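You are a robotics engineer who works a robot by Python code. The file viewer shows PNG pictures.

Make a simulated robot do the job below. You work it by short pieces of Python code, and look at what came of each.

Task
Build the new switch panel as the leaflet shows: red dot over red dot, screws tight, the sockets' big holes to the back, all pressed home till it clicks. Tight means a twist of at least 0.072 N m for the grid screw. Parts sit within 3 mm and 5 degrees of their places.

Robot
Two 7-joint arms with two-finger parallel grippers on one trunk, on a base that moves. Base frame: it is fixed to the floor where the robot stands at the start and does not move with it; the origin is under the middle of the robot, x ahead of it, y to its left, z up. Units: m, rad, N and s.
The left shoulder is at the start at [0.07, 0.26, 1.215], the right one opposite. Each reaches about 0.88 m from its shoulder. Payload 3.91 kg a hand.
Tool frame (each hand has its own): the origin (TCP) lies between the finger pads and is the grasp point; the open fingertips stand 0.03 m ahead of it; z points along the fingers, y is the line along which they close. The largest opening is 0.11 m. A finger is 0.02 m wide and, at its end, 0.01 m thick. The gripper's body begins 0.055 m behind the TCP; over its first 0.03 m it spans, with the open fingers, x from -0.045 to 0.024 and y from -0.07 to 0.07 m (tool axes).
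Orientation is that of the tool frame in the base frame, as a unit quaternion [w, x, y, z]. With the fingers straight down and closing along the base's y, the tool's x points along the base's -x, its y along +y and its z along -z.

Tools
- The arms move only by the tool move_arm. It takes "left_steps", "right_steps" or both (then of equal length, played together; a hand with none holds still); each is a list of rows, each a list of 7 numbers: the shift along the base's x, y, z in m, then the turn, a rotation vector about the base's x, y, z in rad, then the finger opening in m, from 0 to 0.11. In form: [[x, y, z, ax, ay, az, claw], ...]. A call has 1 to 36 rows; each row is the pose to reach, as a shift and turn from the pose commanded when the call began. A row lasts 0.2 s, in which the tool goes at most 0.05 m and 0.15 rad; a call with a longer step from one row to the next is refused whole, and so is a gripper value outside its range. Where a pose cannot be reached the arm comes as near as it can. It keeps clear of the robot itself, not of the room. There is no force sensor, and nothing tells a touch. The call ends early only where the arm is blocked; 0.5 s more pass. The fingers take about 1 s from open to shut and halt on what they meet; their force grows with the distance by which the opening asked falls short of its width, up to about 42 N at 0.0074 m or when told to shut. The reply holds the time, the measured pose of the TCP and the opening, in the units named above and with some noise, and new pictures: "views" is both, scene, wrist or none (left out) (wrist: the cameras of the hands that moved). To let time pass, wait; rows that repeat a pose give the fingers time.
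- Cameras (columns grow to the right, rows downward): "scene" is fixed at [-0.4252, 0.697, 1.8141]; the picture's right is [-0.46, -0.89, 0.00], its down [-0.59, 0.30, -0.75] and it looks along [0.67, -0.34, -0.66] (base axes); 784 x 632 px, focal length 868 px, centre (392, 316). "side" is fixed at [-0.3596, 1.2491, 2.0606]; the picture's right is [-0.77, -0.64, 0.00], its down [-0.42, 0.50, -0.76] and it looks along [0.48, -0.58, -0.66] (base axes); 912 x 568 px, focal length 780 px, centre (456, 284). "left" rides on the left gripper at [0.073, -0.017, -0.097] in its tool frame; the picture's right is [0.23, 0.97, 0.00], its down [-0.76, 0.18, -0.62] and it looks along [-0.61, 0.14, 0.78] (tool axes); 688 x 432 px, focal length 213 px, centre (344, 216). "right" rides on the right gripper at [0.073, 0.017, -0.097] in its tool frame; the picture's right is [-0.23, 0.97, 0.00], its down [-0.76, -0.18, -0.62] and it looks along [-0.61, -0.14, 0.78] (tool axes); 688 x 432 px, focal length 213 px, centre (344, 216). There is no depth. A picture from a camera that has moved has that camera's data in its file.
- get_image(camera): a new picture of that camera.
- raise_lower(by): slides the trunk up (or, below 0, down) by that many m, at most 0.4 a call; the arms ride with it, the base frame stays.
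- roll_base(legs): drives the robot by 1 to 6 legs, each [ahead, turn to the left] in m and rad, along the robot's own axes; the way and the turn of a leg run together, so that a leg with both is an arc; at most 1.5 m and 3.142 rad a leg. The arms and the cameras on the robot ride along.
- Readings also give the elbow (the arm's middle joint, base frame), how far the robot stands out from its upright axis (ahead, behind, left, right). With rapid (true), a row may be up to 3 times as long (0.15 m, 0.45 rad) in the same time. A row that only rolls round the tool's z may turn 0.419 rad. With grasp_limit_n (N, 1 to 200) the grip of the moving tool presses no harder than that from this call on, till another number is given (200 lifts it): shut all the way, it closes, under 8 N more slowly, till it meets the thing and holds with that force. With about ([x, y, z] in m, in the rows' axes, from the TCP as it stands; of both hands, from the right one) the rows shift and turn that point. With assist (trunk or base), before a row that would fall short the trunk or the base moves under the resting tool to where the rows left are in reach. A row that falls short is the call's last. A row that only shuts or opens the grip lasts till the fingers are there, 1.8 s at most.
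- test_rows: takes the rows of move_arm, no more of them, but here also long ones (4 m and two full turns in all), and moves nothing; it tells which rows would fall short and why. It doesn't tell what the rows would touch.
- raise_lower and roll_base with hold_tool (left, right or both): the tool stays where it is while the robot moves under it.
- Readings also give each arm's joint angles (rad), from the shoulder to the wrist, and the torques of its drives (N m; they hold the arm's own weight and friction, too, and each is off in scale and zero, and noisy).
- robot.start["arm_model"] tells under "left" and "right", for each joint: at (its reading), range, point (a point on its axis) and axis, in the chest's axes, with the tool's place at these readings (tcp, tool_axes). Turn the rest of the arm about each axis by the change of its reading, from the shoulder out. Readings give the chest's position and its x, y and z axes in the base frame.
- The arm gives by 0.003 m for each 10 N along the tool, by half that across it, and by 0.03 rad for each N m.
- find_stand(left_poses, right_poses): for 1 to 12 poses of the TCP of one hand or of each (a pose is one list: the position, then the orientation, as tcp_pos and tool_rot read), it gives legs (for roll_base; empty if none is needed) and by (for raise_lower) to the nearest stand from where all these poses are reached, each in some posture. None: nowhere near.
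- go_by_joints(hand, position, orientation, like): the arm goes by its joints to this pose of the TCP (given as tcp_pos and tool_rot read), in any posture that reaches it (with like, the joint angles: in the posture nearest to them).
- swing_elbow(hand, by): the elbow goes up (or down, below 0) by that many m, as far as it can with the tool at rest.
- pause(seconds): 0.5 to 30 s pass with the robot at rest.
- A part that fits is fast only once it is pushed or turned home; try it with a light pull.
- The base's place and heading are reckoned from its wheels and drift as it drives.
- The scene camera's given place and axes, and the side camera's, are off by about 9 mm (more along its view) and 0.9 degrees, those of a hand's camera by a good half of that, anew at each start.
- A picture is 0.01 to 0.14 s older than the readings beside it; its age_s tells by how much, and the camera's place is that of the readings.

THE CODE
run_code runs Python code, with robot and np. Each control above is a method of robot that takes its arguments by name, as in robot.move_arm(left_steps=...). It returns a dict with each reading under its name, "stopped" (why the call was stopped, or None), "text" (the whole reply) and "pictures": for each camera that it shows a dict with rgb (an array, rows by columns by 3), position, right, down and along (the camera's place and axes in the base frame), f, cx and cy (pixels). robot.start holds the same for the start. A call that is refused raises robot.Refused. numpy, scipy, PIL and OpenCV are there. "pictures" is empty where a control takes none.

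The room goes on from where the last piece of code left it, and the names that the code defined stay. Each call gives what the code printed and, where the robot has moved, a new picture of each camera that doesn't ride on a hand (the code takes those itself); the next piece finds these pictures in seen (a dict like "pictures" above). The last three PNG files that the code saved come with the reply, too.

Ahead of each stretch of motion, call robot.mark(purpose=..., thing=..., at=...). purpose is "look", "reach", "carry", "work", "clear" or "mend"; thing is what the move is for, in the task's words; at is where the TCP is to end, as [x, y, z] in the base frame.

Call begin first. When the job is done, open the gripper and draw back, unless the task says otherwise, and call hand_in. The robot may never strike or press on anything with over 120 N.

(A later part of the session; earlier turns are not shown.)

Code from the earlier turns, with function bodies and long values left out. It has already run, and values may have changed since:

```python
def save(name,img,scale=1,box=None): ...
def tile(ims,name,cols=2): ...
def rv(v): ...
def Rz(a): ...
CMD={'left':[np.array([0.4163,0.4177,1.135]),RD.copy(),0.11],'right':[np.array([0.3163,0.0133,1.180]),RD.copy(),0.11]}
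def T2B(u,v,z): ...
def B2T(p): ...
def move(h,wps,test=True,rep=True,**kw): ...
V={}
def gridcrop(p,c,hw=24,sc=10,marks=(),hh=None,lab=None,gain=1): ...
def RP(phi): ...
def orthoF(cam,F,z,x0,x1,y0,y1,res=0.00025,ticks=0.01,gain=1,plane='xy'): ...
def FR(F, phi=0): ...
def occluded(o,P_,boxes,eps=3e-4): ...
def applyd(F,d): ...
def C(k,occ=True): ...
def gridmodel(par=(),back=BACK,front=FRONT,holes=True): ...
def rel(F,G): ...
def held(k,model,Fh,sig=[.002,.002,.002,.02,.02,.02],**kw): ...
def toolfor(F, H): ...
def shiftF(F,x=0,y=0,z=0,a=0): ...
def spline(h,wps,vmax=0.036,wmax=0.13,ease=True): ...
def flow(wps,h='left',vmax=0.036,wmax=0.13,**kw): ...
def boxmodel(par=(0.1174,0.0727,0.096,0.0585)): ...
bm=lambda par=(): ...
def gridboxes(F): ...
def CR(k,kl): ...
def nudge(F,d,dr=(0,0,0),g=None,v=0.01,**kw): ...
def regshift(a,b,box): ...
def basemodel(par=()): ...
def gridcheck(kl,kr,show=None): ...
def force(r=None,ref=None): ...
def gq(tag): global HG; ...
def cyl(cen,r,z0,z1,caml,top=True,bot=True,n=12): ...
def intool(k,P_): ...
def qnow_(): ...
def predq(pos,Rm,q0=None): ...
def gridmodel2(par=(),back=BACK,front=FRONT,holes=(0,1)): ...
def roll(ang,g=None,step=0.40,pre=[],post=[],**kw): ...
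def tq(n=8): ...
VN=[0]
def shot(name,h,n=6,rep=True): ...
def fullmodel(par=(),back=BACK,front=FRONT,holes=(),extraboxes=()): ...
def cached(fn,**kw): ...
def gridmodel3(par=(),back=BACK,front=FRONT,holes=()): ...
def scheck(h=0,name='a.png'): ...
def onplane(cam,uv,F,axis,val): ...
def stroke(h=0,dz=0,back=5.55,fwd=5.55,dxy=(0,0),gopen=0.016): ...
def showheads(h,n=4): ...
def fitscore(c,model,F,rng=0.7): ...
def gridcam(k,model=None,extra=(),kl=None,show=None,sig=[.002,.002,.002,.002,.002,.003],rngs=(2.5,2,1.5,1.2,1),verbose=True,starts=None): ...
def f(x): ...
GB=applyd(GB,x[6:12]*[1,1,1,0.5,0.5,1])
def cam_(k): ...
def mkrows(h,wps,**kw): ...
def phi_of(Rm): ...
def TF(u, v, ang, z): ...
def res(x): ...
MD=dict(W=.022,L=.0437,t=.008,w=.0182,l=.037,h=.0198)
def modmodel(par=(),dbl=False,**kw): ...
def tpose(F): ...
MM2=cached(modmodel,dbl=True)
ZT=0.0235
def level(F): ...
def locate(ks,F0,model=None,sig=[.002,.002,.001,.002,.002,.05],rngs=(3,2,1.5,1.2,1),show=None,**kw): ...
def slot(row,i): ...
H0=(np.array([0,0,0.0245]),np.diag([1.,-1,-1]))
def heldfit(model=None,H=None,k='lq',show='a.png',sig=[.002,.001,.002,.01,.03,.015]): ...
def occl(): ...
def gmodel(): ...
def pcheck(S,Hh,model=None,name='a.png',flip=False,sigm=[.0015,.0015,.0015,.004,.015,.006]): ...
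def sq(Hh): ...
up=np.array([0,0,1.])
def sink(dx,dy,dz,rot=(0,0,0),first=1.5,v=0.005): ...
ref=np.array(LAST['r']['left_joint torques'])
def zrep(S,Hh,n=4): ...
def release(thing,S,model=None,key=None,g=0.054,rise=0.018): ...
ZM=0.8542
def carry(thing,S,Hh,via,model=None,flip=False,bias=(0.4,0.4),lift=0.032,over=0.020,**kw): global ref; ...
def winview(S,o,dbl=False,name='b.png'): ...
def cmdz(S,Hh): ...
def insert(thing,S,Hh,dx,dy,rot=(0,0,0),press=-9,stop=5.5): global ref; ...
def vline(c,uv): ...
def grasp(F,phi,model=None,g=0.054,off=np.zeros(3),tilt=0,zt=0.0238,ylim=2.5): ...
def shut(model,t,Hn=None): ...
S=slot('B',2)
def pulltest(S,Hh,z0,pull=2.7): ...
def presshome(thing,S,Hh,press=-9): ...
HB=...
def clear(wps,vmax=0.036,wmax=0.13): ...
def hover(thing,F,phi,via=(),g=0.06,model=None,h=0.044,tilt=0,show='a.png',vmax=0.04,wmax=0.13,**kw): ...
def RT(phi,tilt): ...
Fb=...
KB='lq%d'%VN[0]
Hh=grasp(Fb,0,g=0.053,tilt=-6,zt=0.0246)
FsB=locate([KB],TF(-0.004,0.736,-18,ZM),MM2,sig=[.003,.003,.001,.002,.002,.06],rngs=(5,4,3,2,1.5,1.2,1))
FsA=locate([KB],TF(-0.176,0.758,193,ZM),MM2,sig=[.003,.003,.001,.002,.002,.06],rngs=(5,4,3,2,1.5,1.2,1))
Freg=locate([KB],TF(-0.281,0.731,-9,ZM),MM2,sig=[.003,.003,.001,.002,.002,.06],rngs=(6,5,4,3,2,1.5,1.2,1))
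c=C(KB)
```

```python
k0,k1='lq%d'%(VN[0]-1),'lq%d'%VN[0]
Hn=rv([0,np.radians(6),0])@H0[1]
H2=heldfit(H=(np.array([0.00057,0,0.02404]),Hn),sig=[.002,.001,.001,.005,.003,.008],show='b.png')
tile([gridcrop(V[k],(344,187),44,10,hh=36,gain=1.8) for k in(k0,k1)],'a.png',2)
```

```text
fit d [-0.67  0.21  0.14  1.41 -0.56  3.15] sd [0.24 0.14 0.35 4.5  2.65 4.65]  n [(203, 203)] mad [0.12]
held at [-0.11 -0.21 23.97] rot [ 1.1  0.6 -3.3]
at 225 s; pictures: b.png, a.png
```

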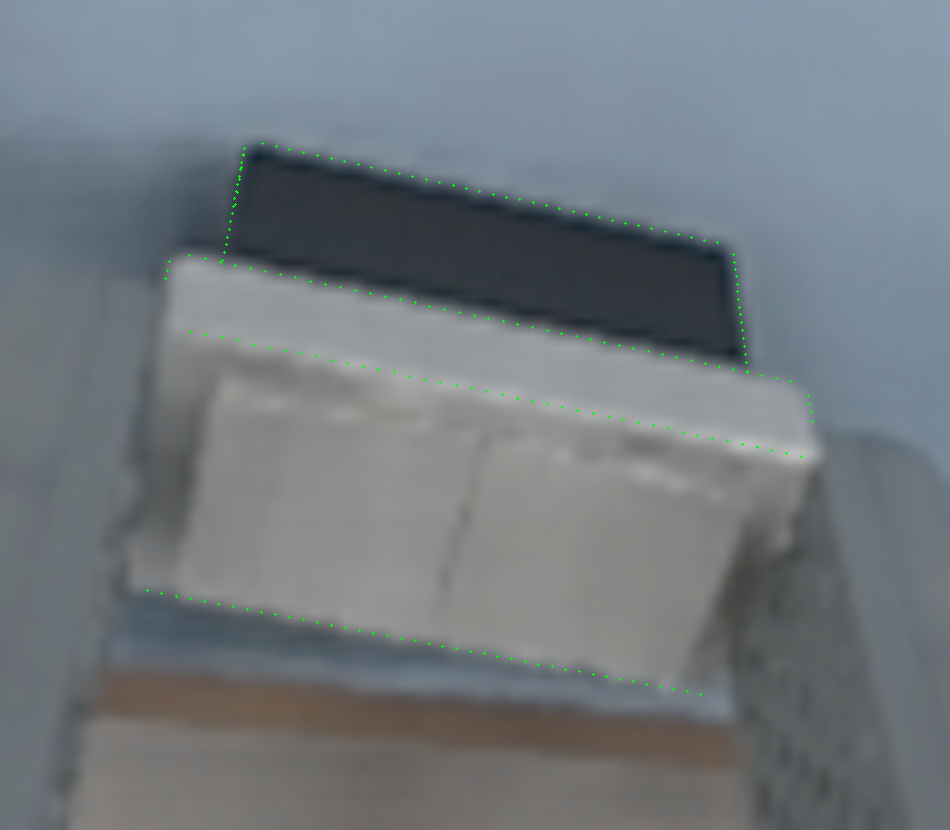

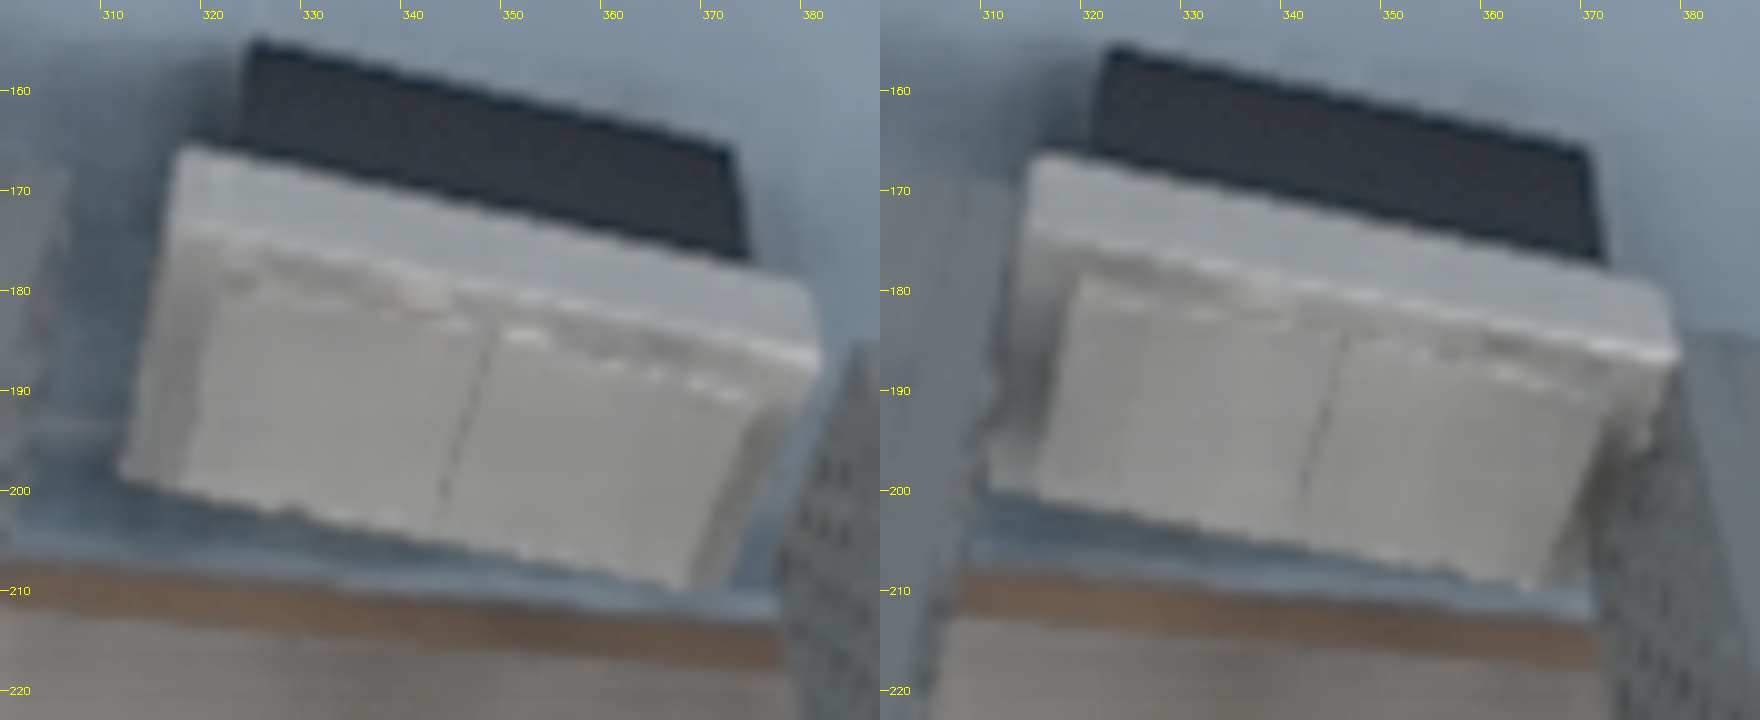

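```python
_hf=heldfit
def heldfit(model=None,H=None,k='lq',show='a.png',sig=[.002,.001,.001,.005,.004,.008]): return _hf(model,H,k,show,sig)
Hh=sq(H2); Hh=(Hh[0]+[0.0002,0,0],Hh[1])
def carry(thing,S,Hh,via,model=None,flip=False,bias=(0.3,0.4),lift=0.032,over=0.020,back=0.0,vmax=0.04,wmax=0.13):
    global ref
    S2=(S[0],S[1]@Rz(180)) if flip else S
    pt,Rt=toolfor(S2,Hh); p,Rm,g=CMD['left']; at=[float(x) for x in pt]
    pt=pt+GB[1]@np.array([bias[0],bias[1],0])*1e-3
    wps=[(p+lift*up+T2B(0,-back,0),Rm,0.0,0.02)]+[(a,b,0.0) for a,b in via]+[(pt+(MD['h']+over)*up,Rt,0.0),(pt+(MD['h']+0.0035)*up,Rt,0.0,0.009)]
    w,lf=clear(wps,vmax,wmax); assert w>0.006 and lf>0.012
    robot.mark(purpose='carry',thing=thing,at=at)
    r=flow(wps,vmax=vmax,wmax=wmax); ref=np.array(r['left_joint torques']); print('elbow',B2T(r['left_elbow']))
    return pcheck(S,Hh,model,flip=flip,sigm=[.0015,.0015,.0015,.004,.006,.006])
S=slot('B',3)
o=carry('white switch',S,Hh,[(T2B(-0.045,0.67,0.94),RT(248,-6)),(T2B(0.05,0.548,0.963),RT(212,-6)),(T2B(0.17,0.522,0.971),RT(186,-6))],flip=True,back=0.004)
winview(S,o)
```

```text
rows 16 wall mm 20.4 leaflet mm 59.2
left t 228.9 stop None pos [ 0.5744 -0.0166  0.9455] err mm [0.5 0.8 0.3] rot err mrad [-3.7  1.1  2.8] grip 0.0426 q [1.361, 0.475, -1.717, 1.419, -1.192, -0.161, 1.705]
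elbow [-0.0076  0.5458  1.2784]
lq grid seen at [-1.02  1.52 -0.31 -0.57 -0.38  0.01] score 514
rq grid seen at [-1.49  0.64  0.14 -3.38  0.67 -2.66] score 722
fit d [ 0.2   0.32  0.67  1.31 -1.08 -0.69] sd [0.08 0.11 0.11 3.47 3.75 3.7 ]  n [(208, 211), (143, 156)] mad [0.21, 0.2]
via hand [ 1.11 -0.39 23.68] | both: top [ 0.91 -0.71 24.35] bottom [ 0.9 -0.8] rot [-3.2  0.4  4.2] | cmd [ 0.32  0.41 23.2 ] F [0. 0. 0.]
at 229 s; pictures: scene, side, a.png, b.png
```

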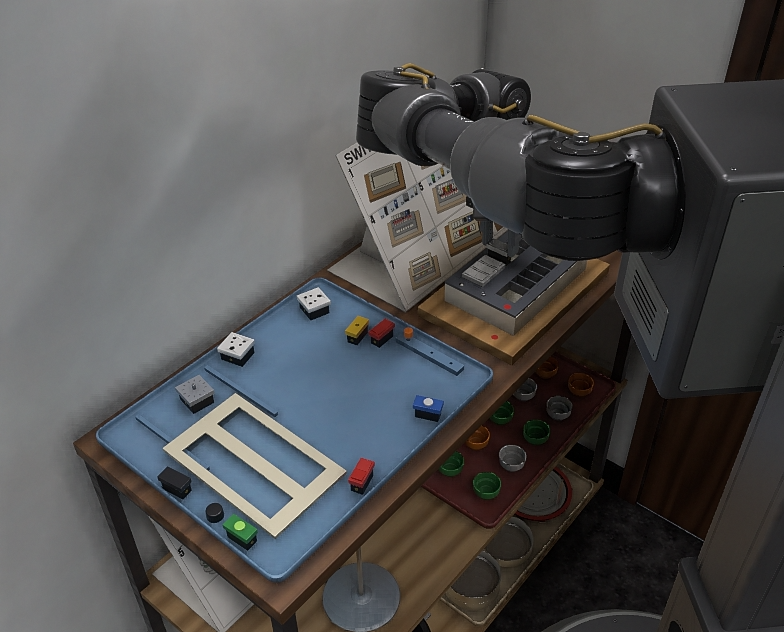

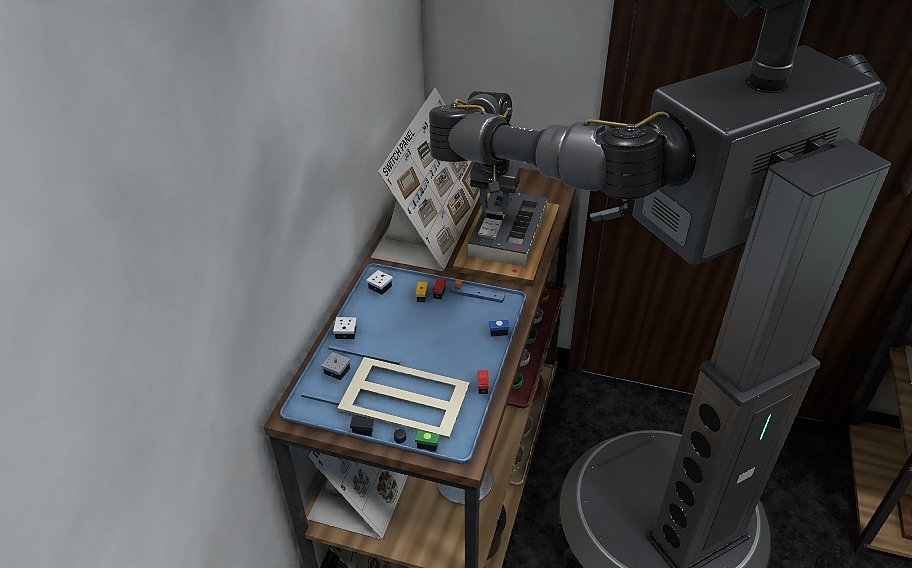

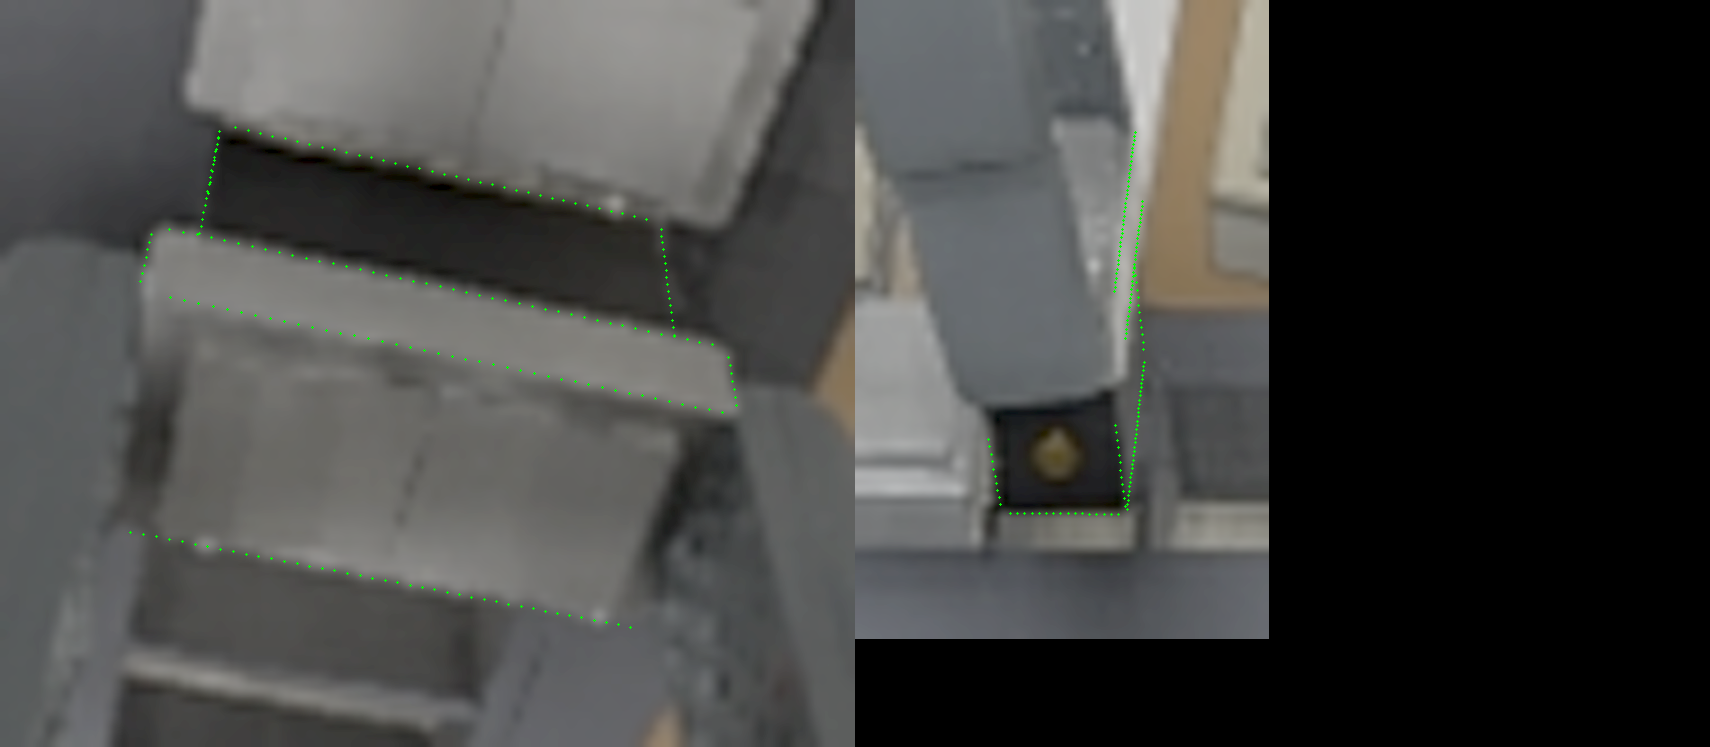

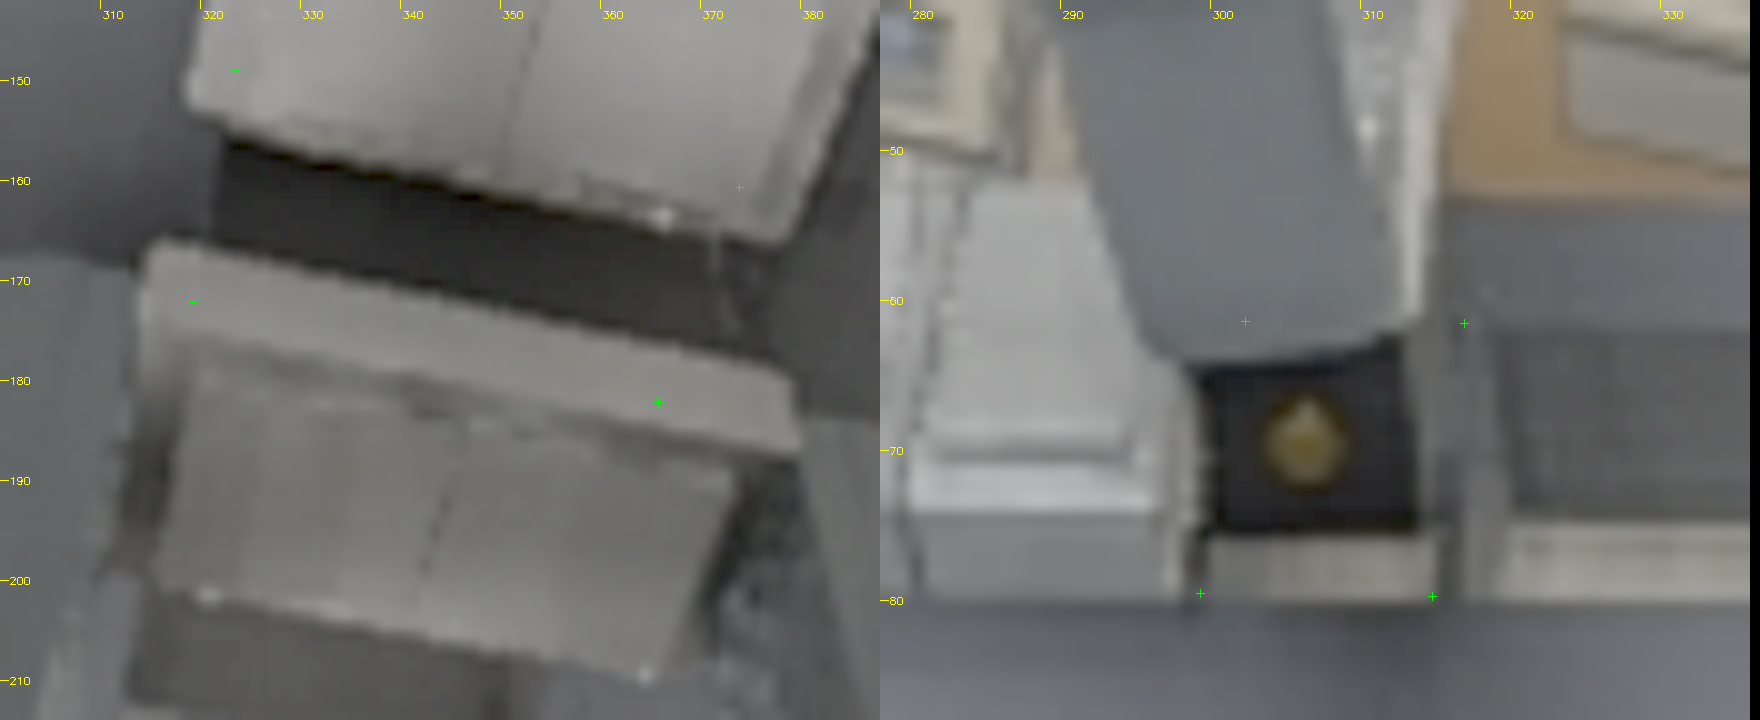

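```python
insert('white switch',S,Hh,0.0,0.55)
```

```text
left t 230.0 stop None pos [ 0.5748 -0.0164  0.9283] err mm [0.4 0.8 0.8] rot err mrad [-1.   1.7  4.5] grip 0.0426 q [1.333, 0.463, -1.726, 1.379, -1.166, -0.166, 1.674]
  top read [-0.14  1.61  6.52] cmd [0.32 0.96 5.5 ] F [-2.2  2.4  3.4] w 0.0426
  top read [-0.58  0.75 -0.33] cmd [ 0.32  0.96 -9.  ] F [-1.1  2.6 13.8] w 0.0426
  top read [-0.19  1.32 -0.53] cmd [0.32 0.96 2.47] F [-2.2 -0.2 -6.2] w 0.0426
at 232 s; pictures: scene, side, a.png
```

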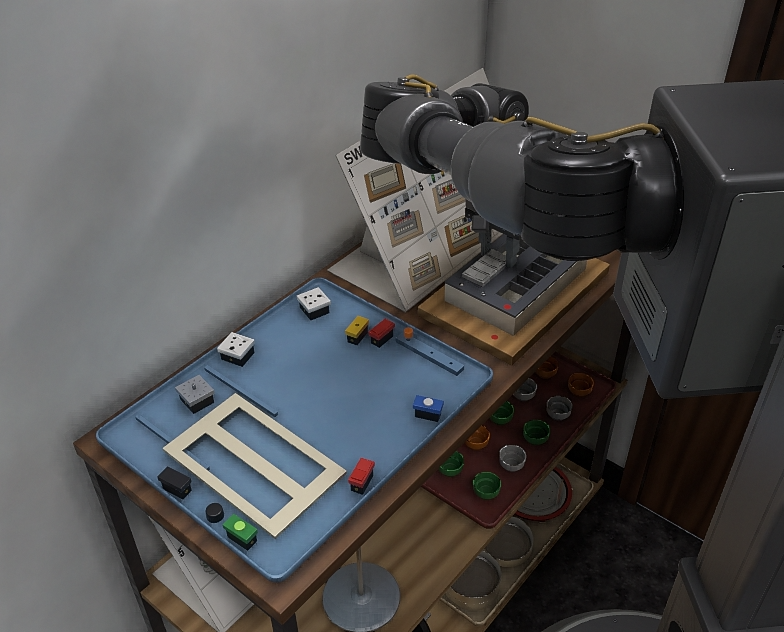

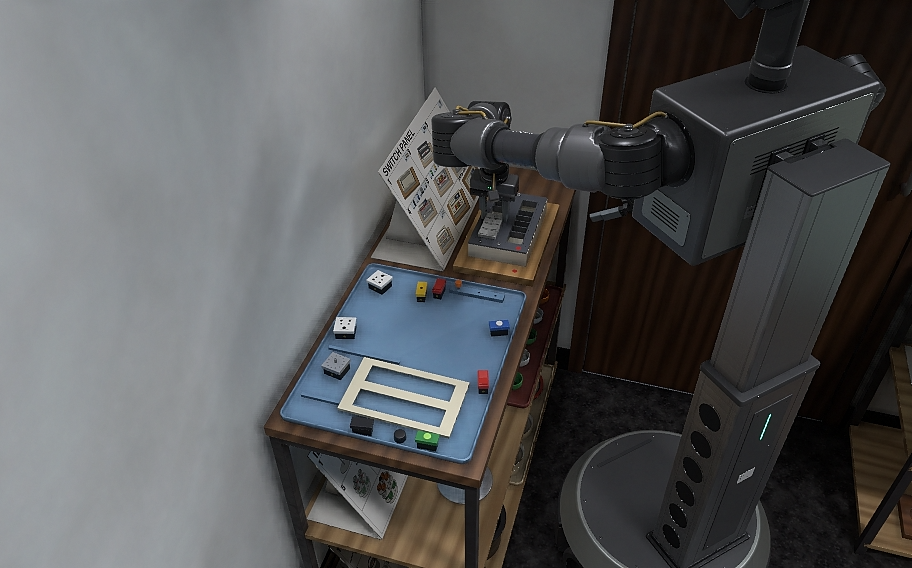

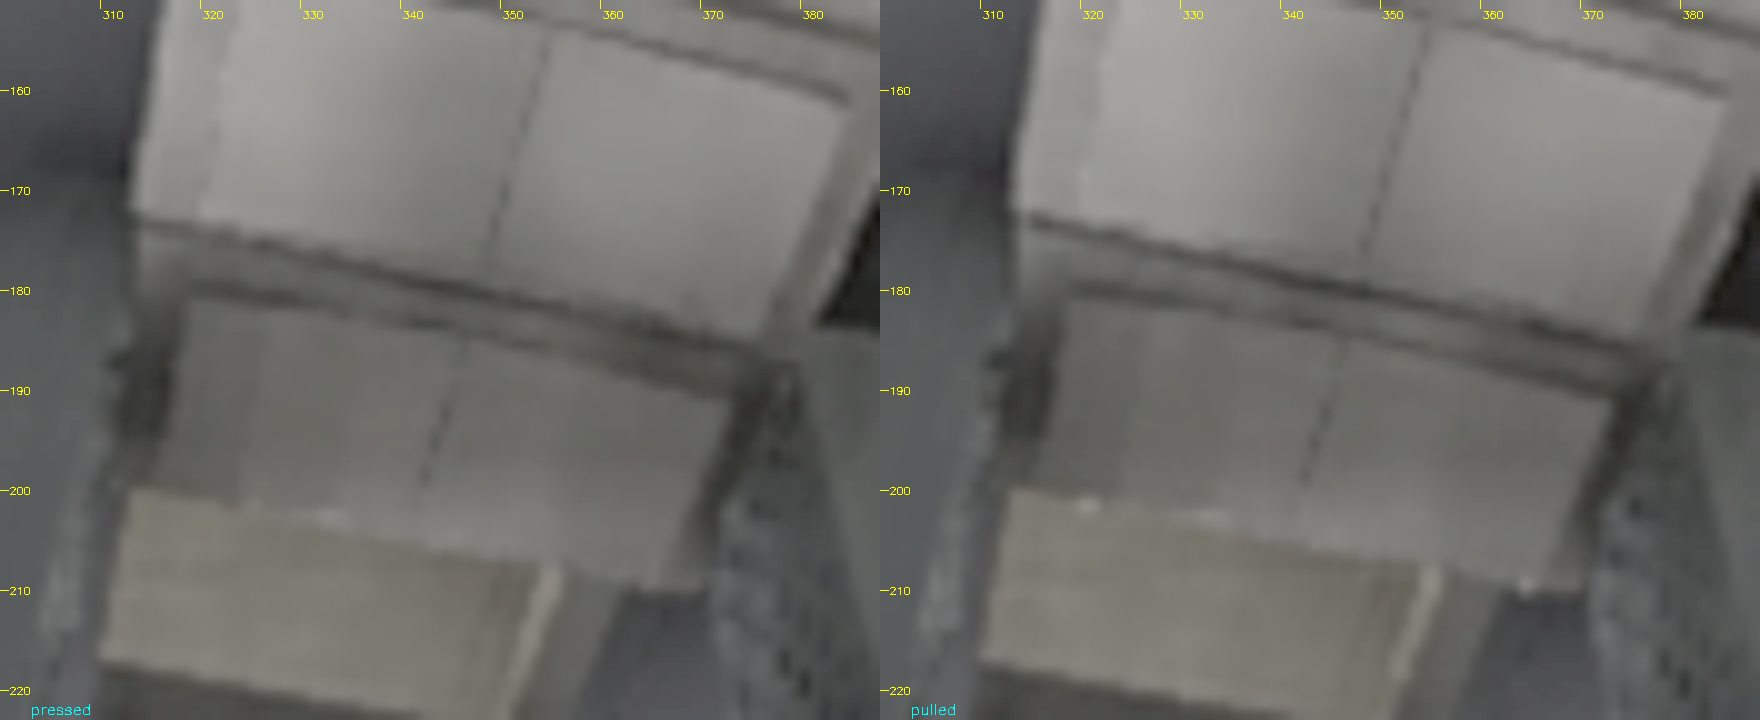

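```python
release('white switch',S,key=('B',3))
Freg=hover('grey regulator',(Freg[0]*[1,1,0]+[0,0,ZM],Freg[1]),0,via=[(T2B(0.16,0.524,0.953),RT(188,-5),0.057),(T2B(-0.10,0.60,0.947),RT(228,-2),0.06)],model=MM2,h=0.050,g=0.06)
tile([orthoF(C('lq'),Freg,0,-.03,.03,-.03,.03,0.0001,gain=1.4),gridcrop(V['lq'],(344,170),42,8,hh=38,gain=1.4)],'b.png',2)
```

```text
rows 17 wall mm 36.3 leaflet mm 77.0
left t 238.4 stop None pos [0.5581 0.55   0.9047] err mm [0.8 0.1 0.5] rot err mrad [-0.2  2.   1.7] grip 0.06 q [1.127, 1.326, -1.773, 1.042, -0.962, 0.209, 1.977]
lq tool-cmd mm [0.91 0.41 0.55] mrad [-0.5  2.7 -1.1] meas-cam [-0.32 -0.69 -0.1 ]
fit d [-0.84 -0.38 -0.83  0.28 -0.93 -5.64] sd [0.14 0.09 0.38 1.96 1.8  3.42]  n [(294, 295)] mad [0.17]
pose ([-0.2823, 0.7313, 0.8534], -10.37)
elbow [-0.3262  0.5338  1.2954]
at 238 s; pictures: scene, side, a.png, b.png
```

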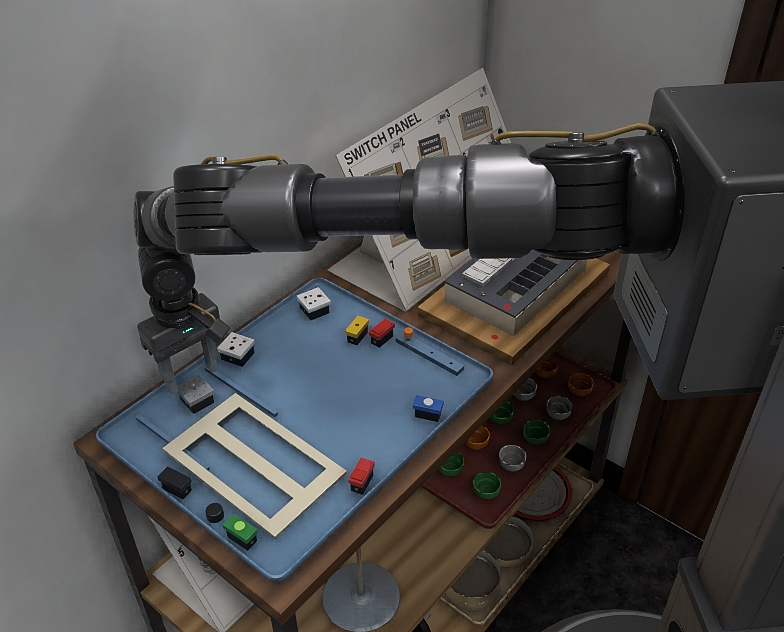

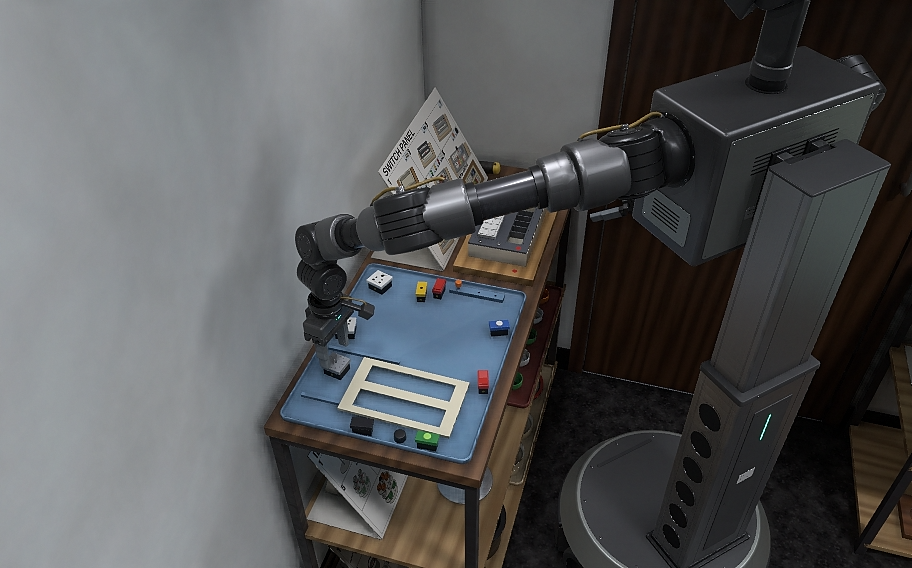

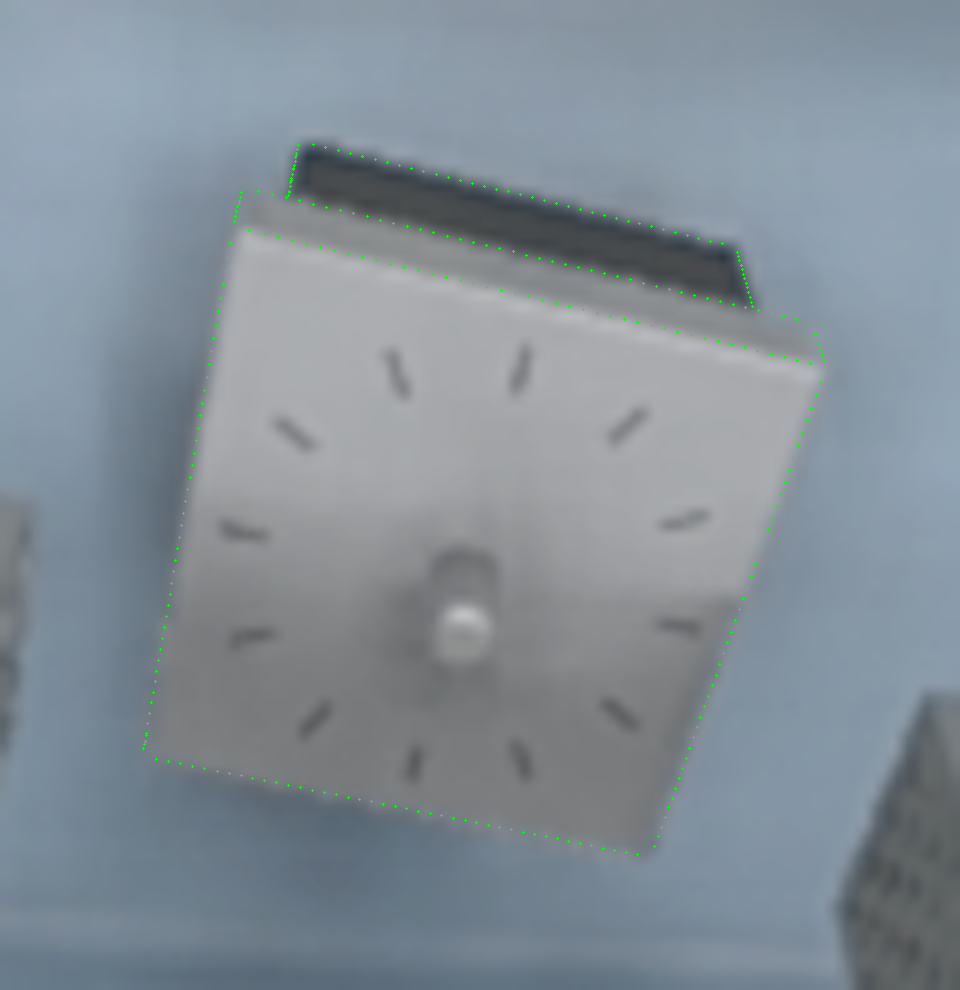

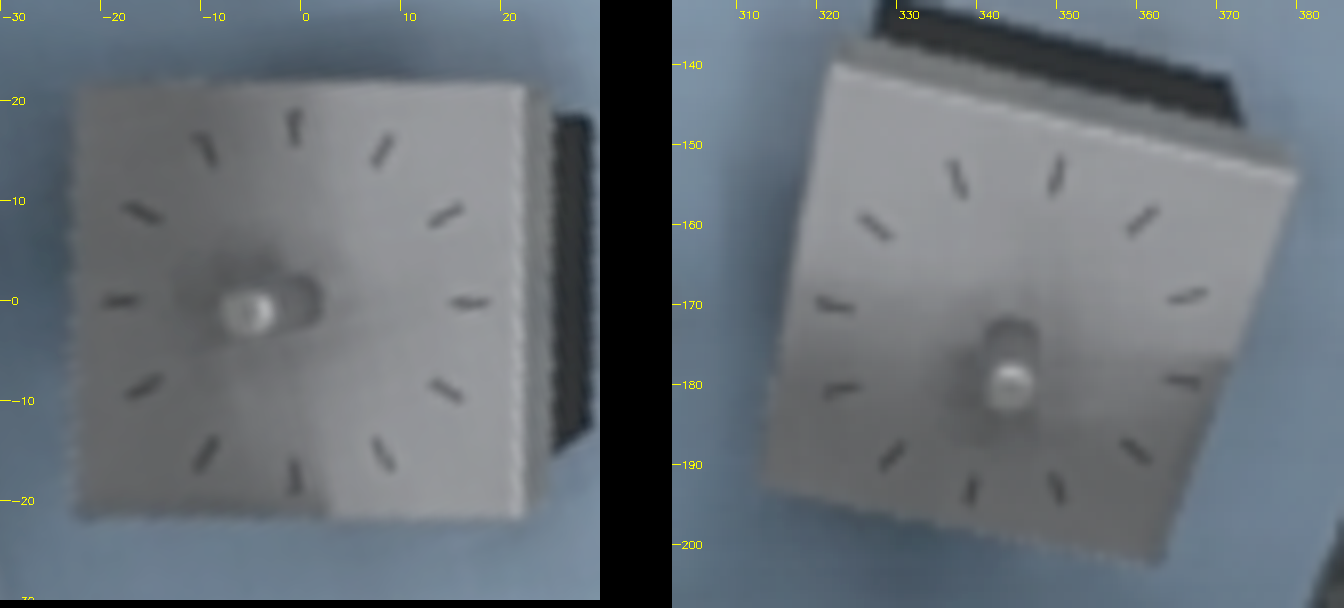

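```python
Hh=grasp((Freg[0]+0.0004*up,Freg[1]),0,MM2,g=0.054,zt=0.0244)
```

```text
left t 240.0 stop None pos [0.5582 0.5514 0.8774] err mm [0.1 0.9 0.5] rot err mrad [-2.2  1.8  5.3] grip 0.0588 q [1.051, 1.269, -1.777, 0.963, -0.892, 0.251, 1.981]
fit d [ 0.31 -0.78  0.67  0.44 -0.66  0.99] sd [0.13 0.08 0.3  1.92 1.77 3.03]  n [(296, 298)] mad [0.18]
pose ([-0.2831, 0.7311, 0.8544], -10.31)
in tool [ 0.9   0.73 22.99]
Traceback (most recent call last):
  File "code135", line 1, in <module>
    Hh=grasp((Freg[0]+0.0004*up,Freg[1]),0,MM2,g=0.054,zt=0.0244)
  File "code124", line 6, in grasp
    if abs(t[0])>1.8 or abs(t[1])>ylim or abs(t[2]-zt*1e3-0.2)>1.6: raise Exception('off')
                                                                    ^^^^^^^^^^^^^^^^^^^^^^
Exception: off
at 240 s; pictures: scene, side
```

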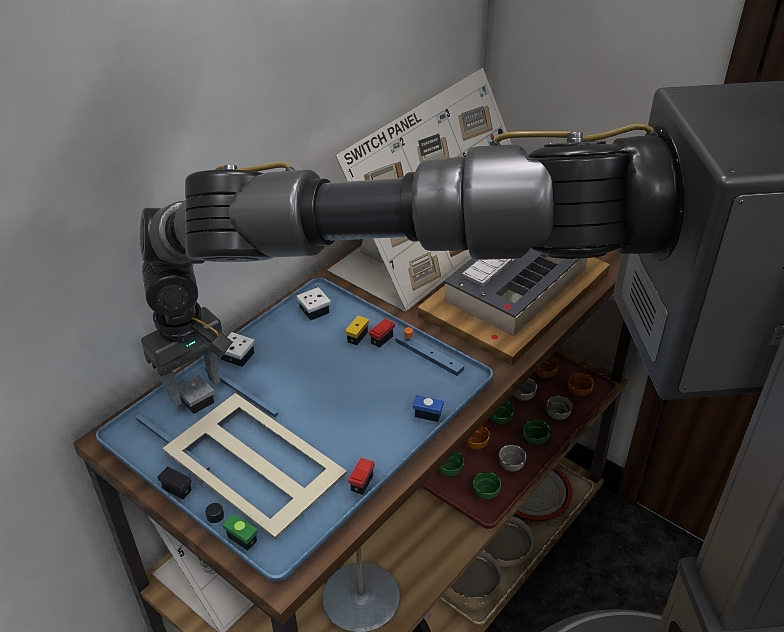

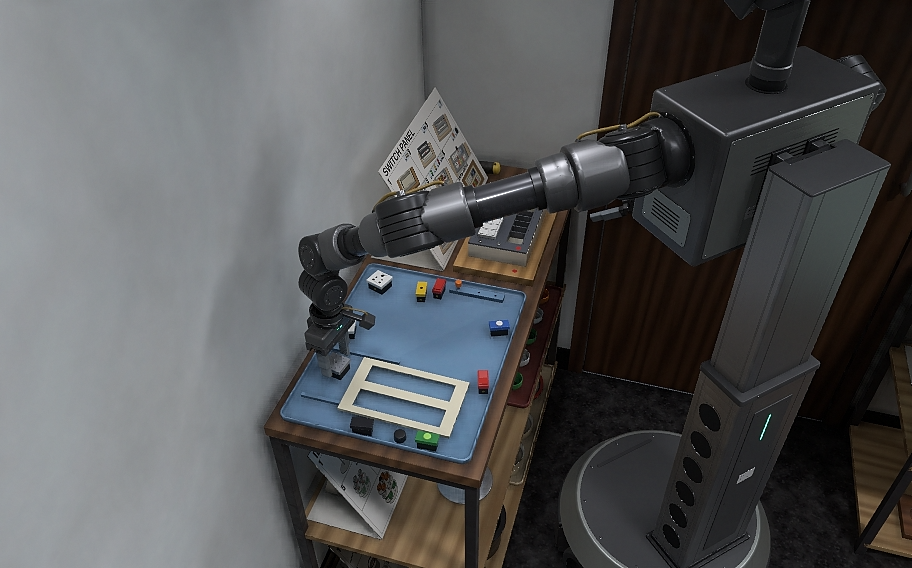

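```python
def grasp(F,phi,model=None,g=None,off=np.zeros(3),tilt=0,zt=0.0244,ylim=2.5):
    e=V['lq']['tp'][0]-CMD['left'][0]; Rg=FR(F,phi)@rv([0,np.radians(tilt),0])
    Hn=rv([0,-np.radians(tilt),0])@H0[1]@Rz(phi); g=CMD['left'][2] if g is None else g
    P_=F[0]*[1,1,0]+[0,0,0.8544]
    move('left',[(P_+off-Rg[:,2]*zt+(-0.0006-0.7*e[2])*up,Rg,g,0.009)])
    shot('lq','left',6,rep=False); F2=locate(['lq'],F,model); t=intool('lq',F2[0])*1e3; print('in tool',np.round(t,2))
    if abs(t[0])>1.9 or abs(t[1])>ylim or not 22.5+abs(tilt)/8<t[2]<26.3: raise Exception('off')
    return shut(model,t,rv([0,-np.radians(tilt),0])@H0[1])
Hh=shut(MM2,np.array([0.9,0,23.0]))
S=slot('B',4)
o=carry('grey regulator',S,Hh,[(T2B(-0.20,0.665,0.935),RP(247)),(T2B(0.03,0.545,0.962),RP(210)),(T2B(0.19,0.521,0.97),RP(186))],model=MM2,flip=True,bias=(0.2,0.9))
winview(S,o,dbl=True)
```

```text
left t 241.0 stop None pos [0.5589 0.5503 0.8762] err mm [ 0.8 -0.2 -0.7] rot err mrad [-4.4  3.5  5.3] grip 0.0428 q [1.051, 1.271, -1.775, 0.96, -0.892, 0.253, 1.979]
fit d [0.32 0.1  0.   3.32 0.39 0.71] sd [0.13 0.1  0.28 4.08 2.44 3.52]  n [(237, 239)] mad [0.11]
held at [ 1.22 -0.1  23.  ] rot [ 3.3 -0.4 -0.7]
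rows 20 wall mm 35.8 leaflet mm 90.4
left t 245.5 stop None pos [ 0.5905 -0.0521  0.9431] err mm [ 1.4 -0.1 -1.3] rot err mrad [-0.7 -1.1 -2.1] grip 0.0428 q [1.443, 0.267, -1.895, 1.148, -1.192, 0.028, 1.686]
elbow [0.0634 0.5131 1.2931]
lq grid seen at [ 0.62  0.6   0.02 -1.09 -0.98 -2.09] score 526
rq grid seen at [-1.42  0.66 -0.01 -1.4   0.91 -3.19] score 891
fit d [-0.1   0.12 -0.36 -0.81 -2.61  1.49] sd [0.06 0.09 0.12 3.17 3.26 2.9 ]  n [(225, 234), (219, 266)] mad [0.18, 0.26]
via hand [ 0.91  1.55 22.14] | both: top [ 1.02  1.42 21.78] bottom [0.95 1.47] rot [1.8 2.5 1.7] | cmd [ 0.22  0.91 23.2 ] F [0. 0. 0.]
at 246 s; pictures: scene, side, a.png, b.png
```

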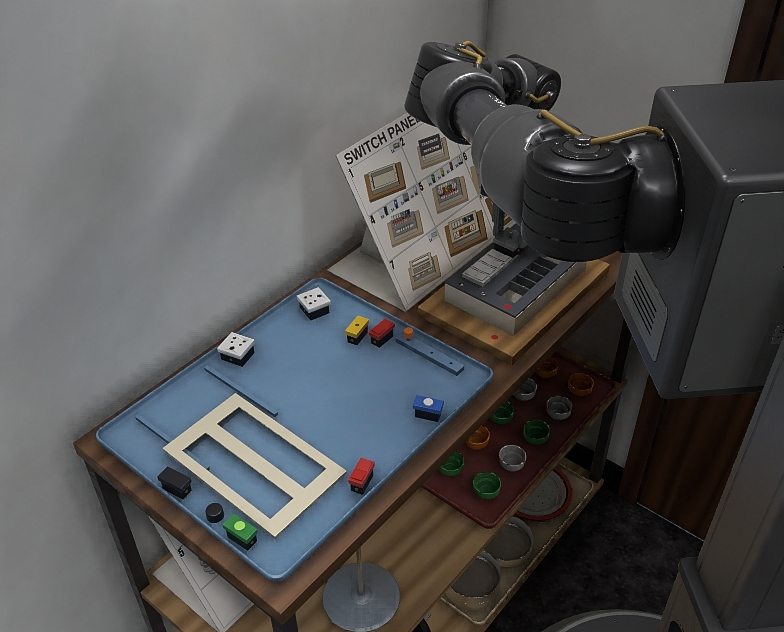

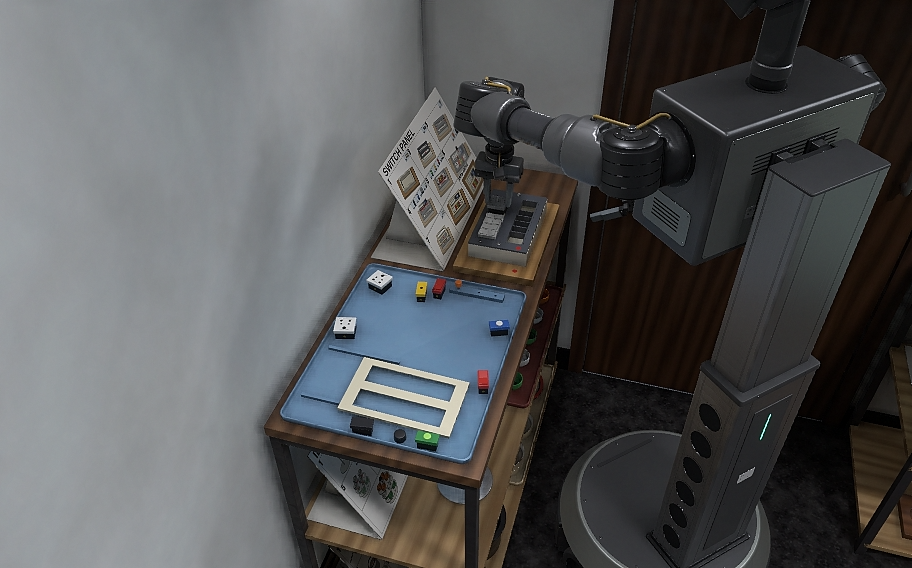

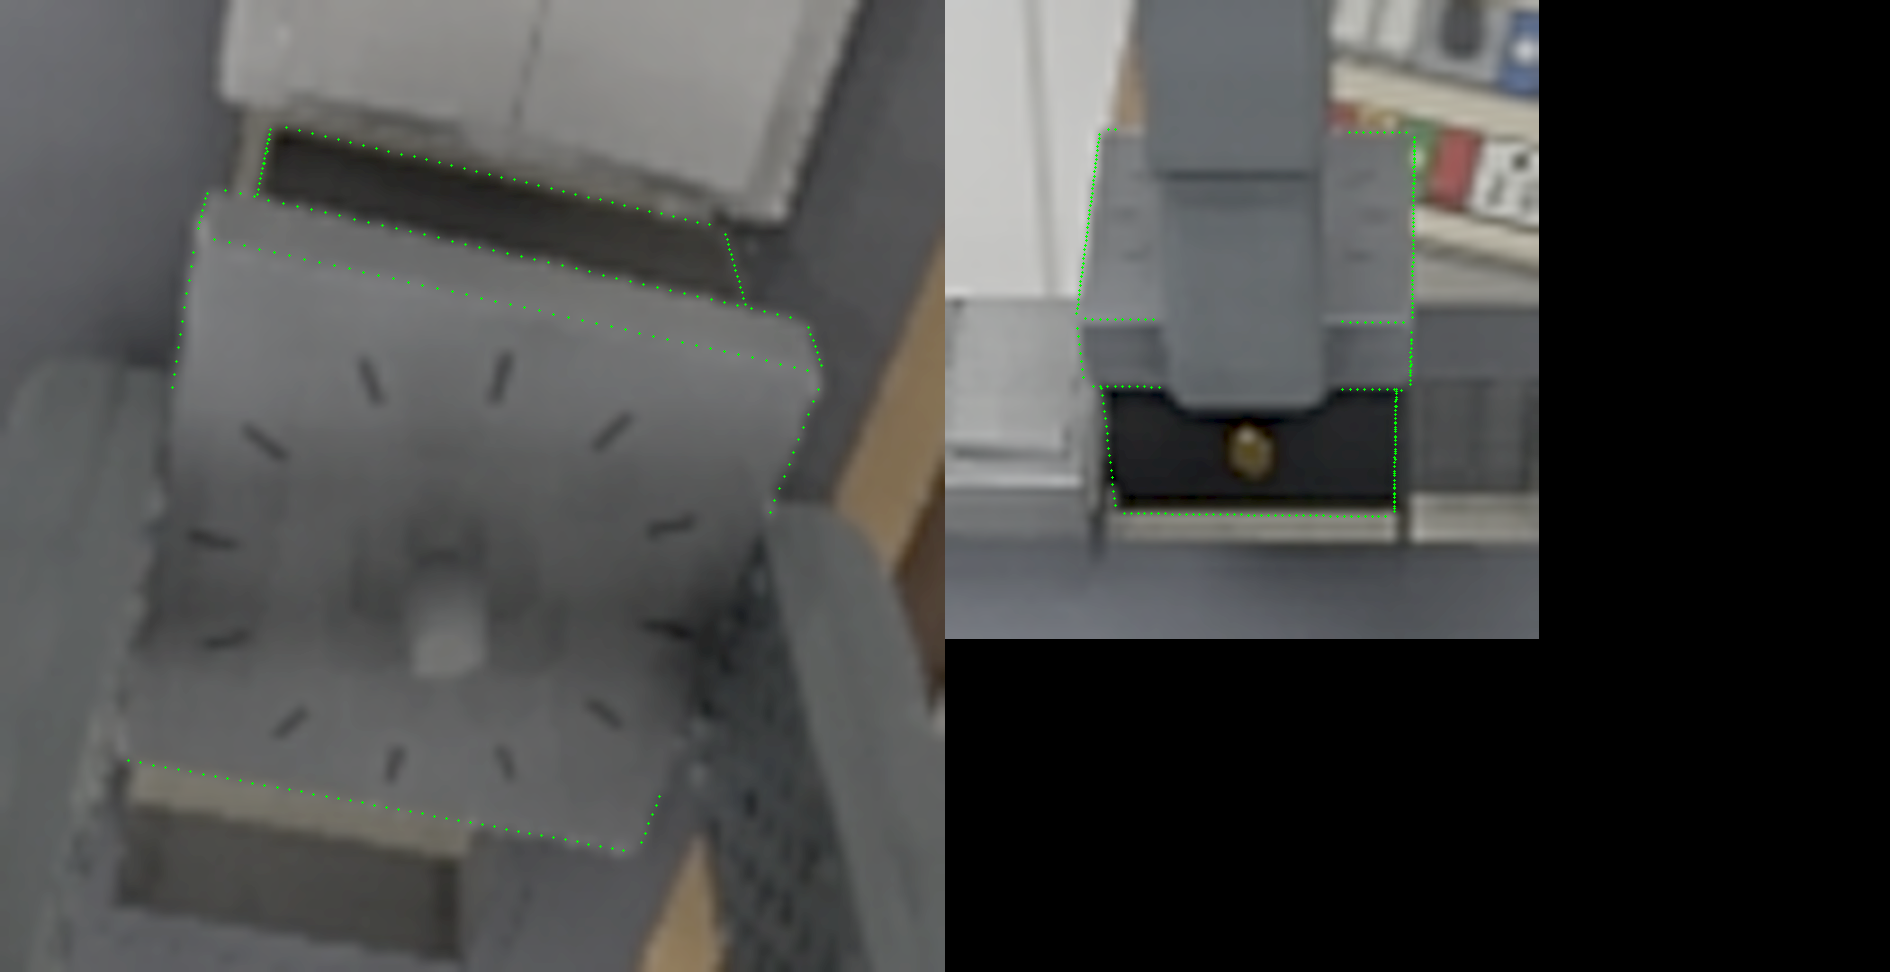

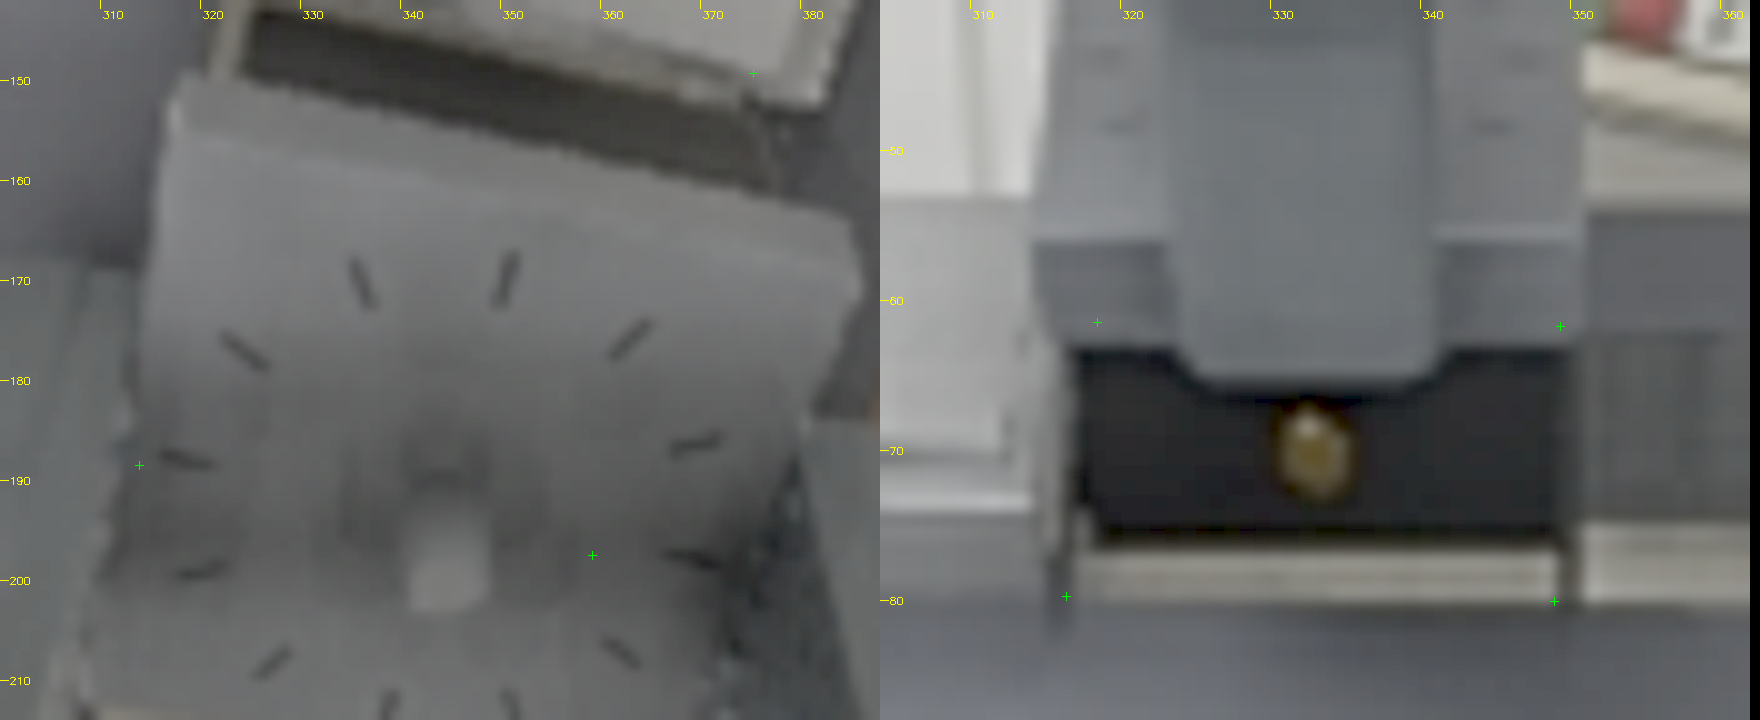

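```python
sink(-0.5,-1.0,2.5,first=0.6)
o=pcheck(S,Hh,MM2,flip=True,sigm=[.0015,.0015,.0015,.004,.006,.006]); winview(S,o,dbl=True)
```

```text
left t 246.2 stop None pos [ 0.5895 -0.0517  0.9426] err mm [1.6 0.3 0.7] rot err mrad [-4.   1.1 -0.5] grip 0.0428 q [1.44, 0.267, -1.894, 1.148, -1.19, 0.026, 1.686]
lq grid seen at [-0.51  0.92 -0.23 -0.74 -1.21 -1.23] score 525
rq grid seen at [-1.43  0.91 -0.08 -1.13  0.75 -3.42] score 870
fit d [ 0.    0.05 -0.04 -0.55  0.37  2.51] sd [0.06 0.09 0.12 3.17 3.38 3.03]  n [(226, 236), (216, 264)] mad [0.21, 0.22]
via hand [ 0.9   0.76 20.95] | both: top [ 0.9   0.71 20.91] bottom [0.93 0.76] rot [ 1.9 -1.1  3.5] | cmd [-0.28 -0.09 20.7 ] F [0.1 0.7 1.8]
at 246 s; pictures: scene, side, a.png, b.png
```

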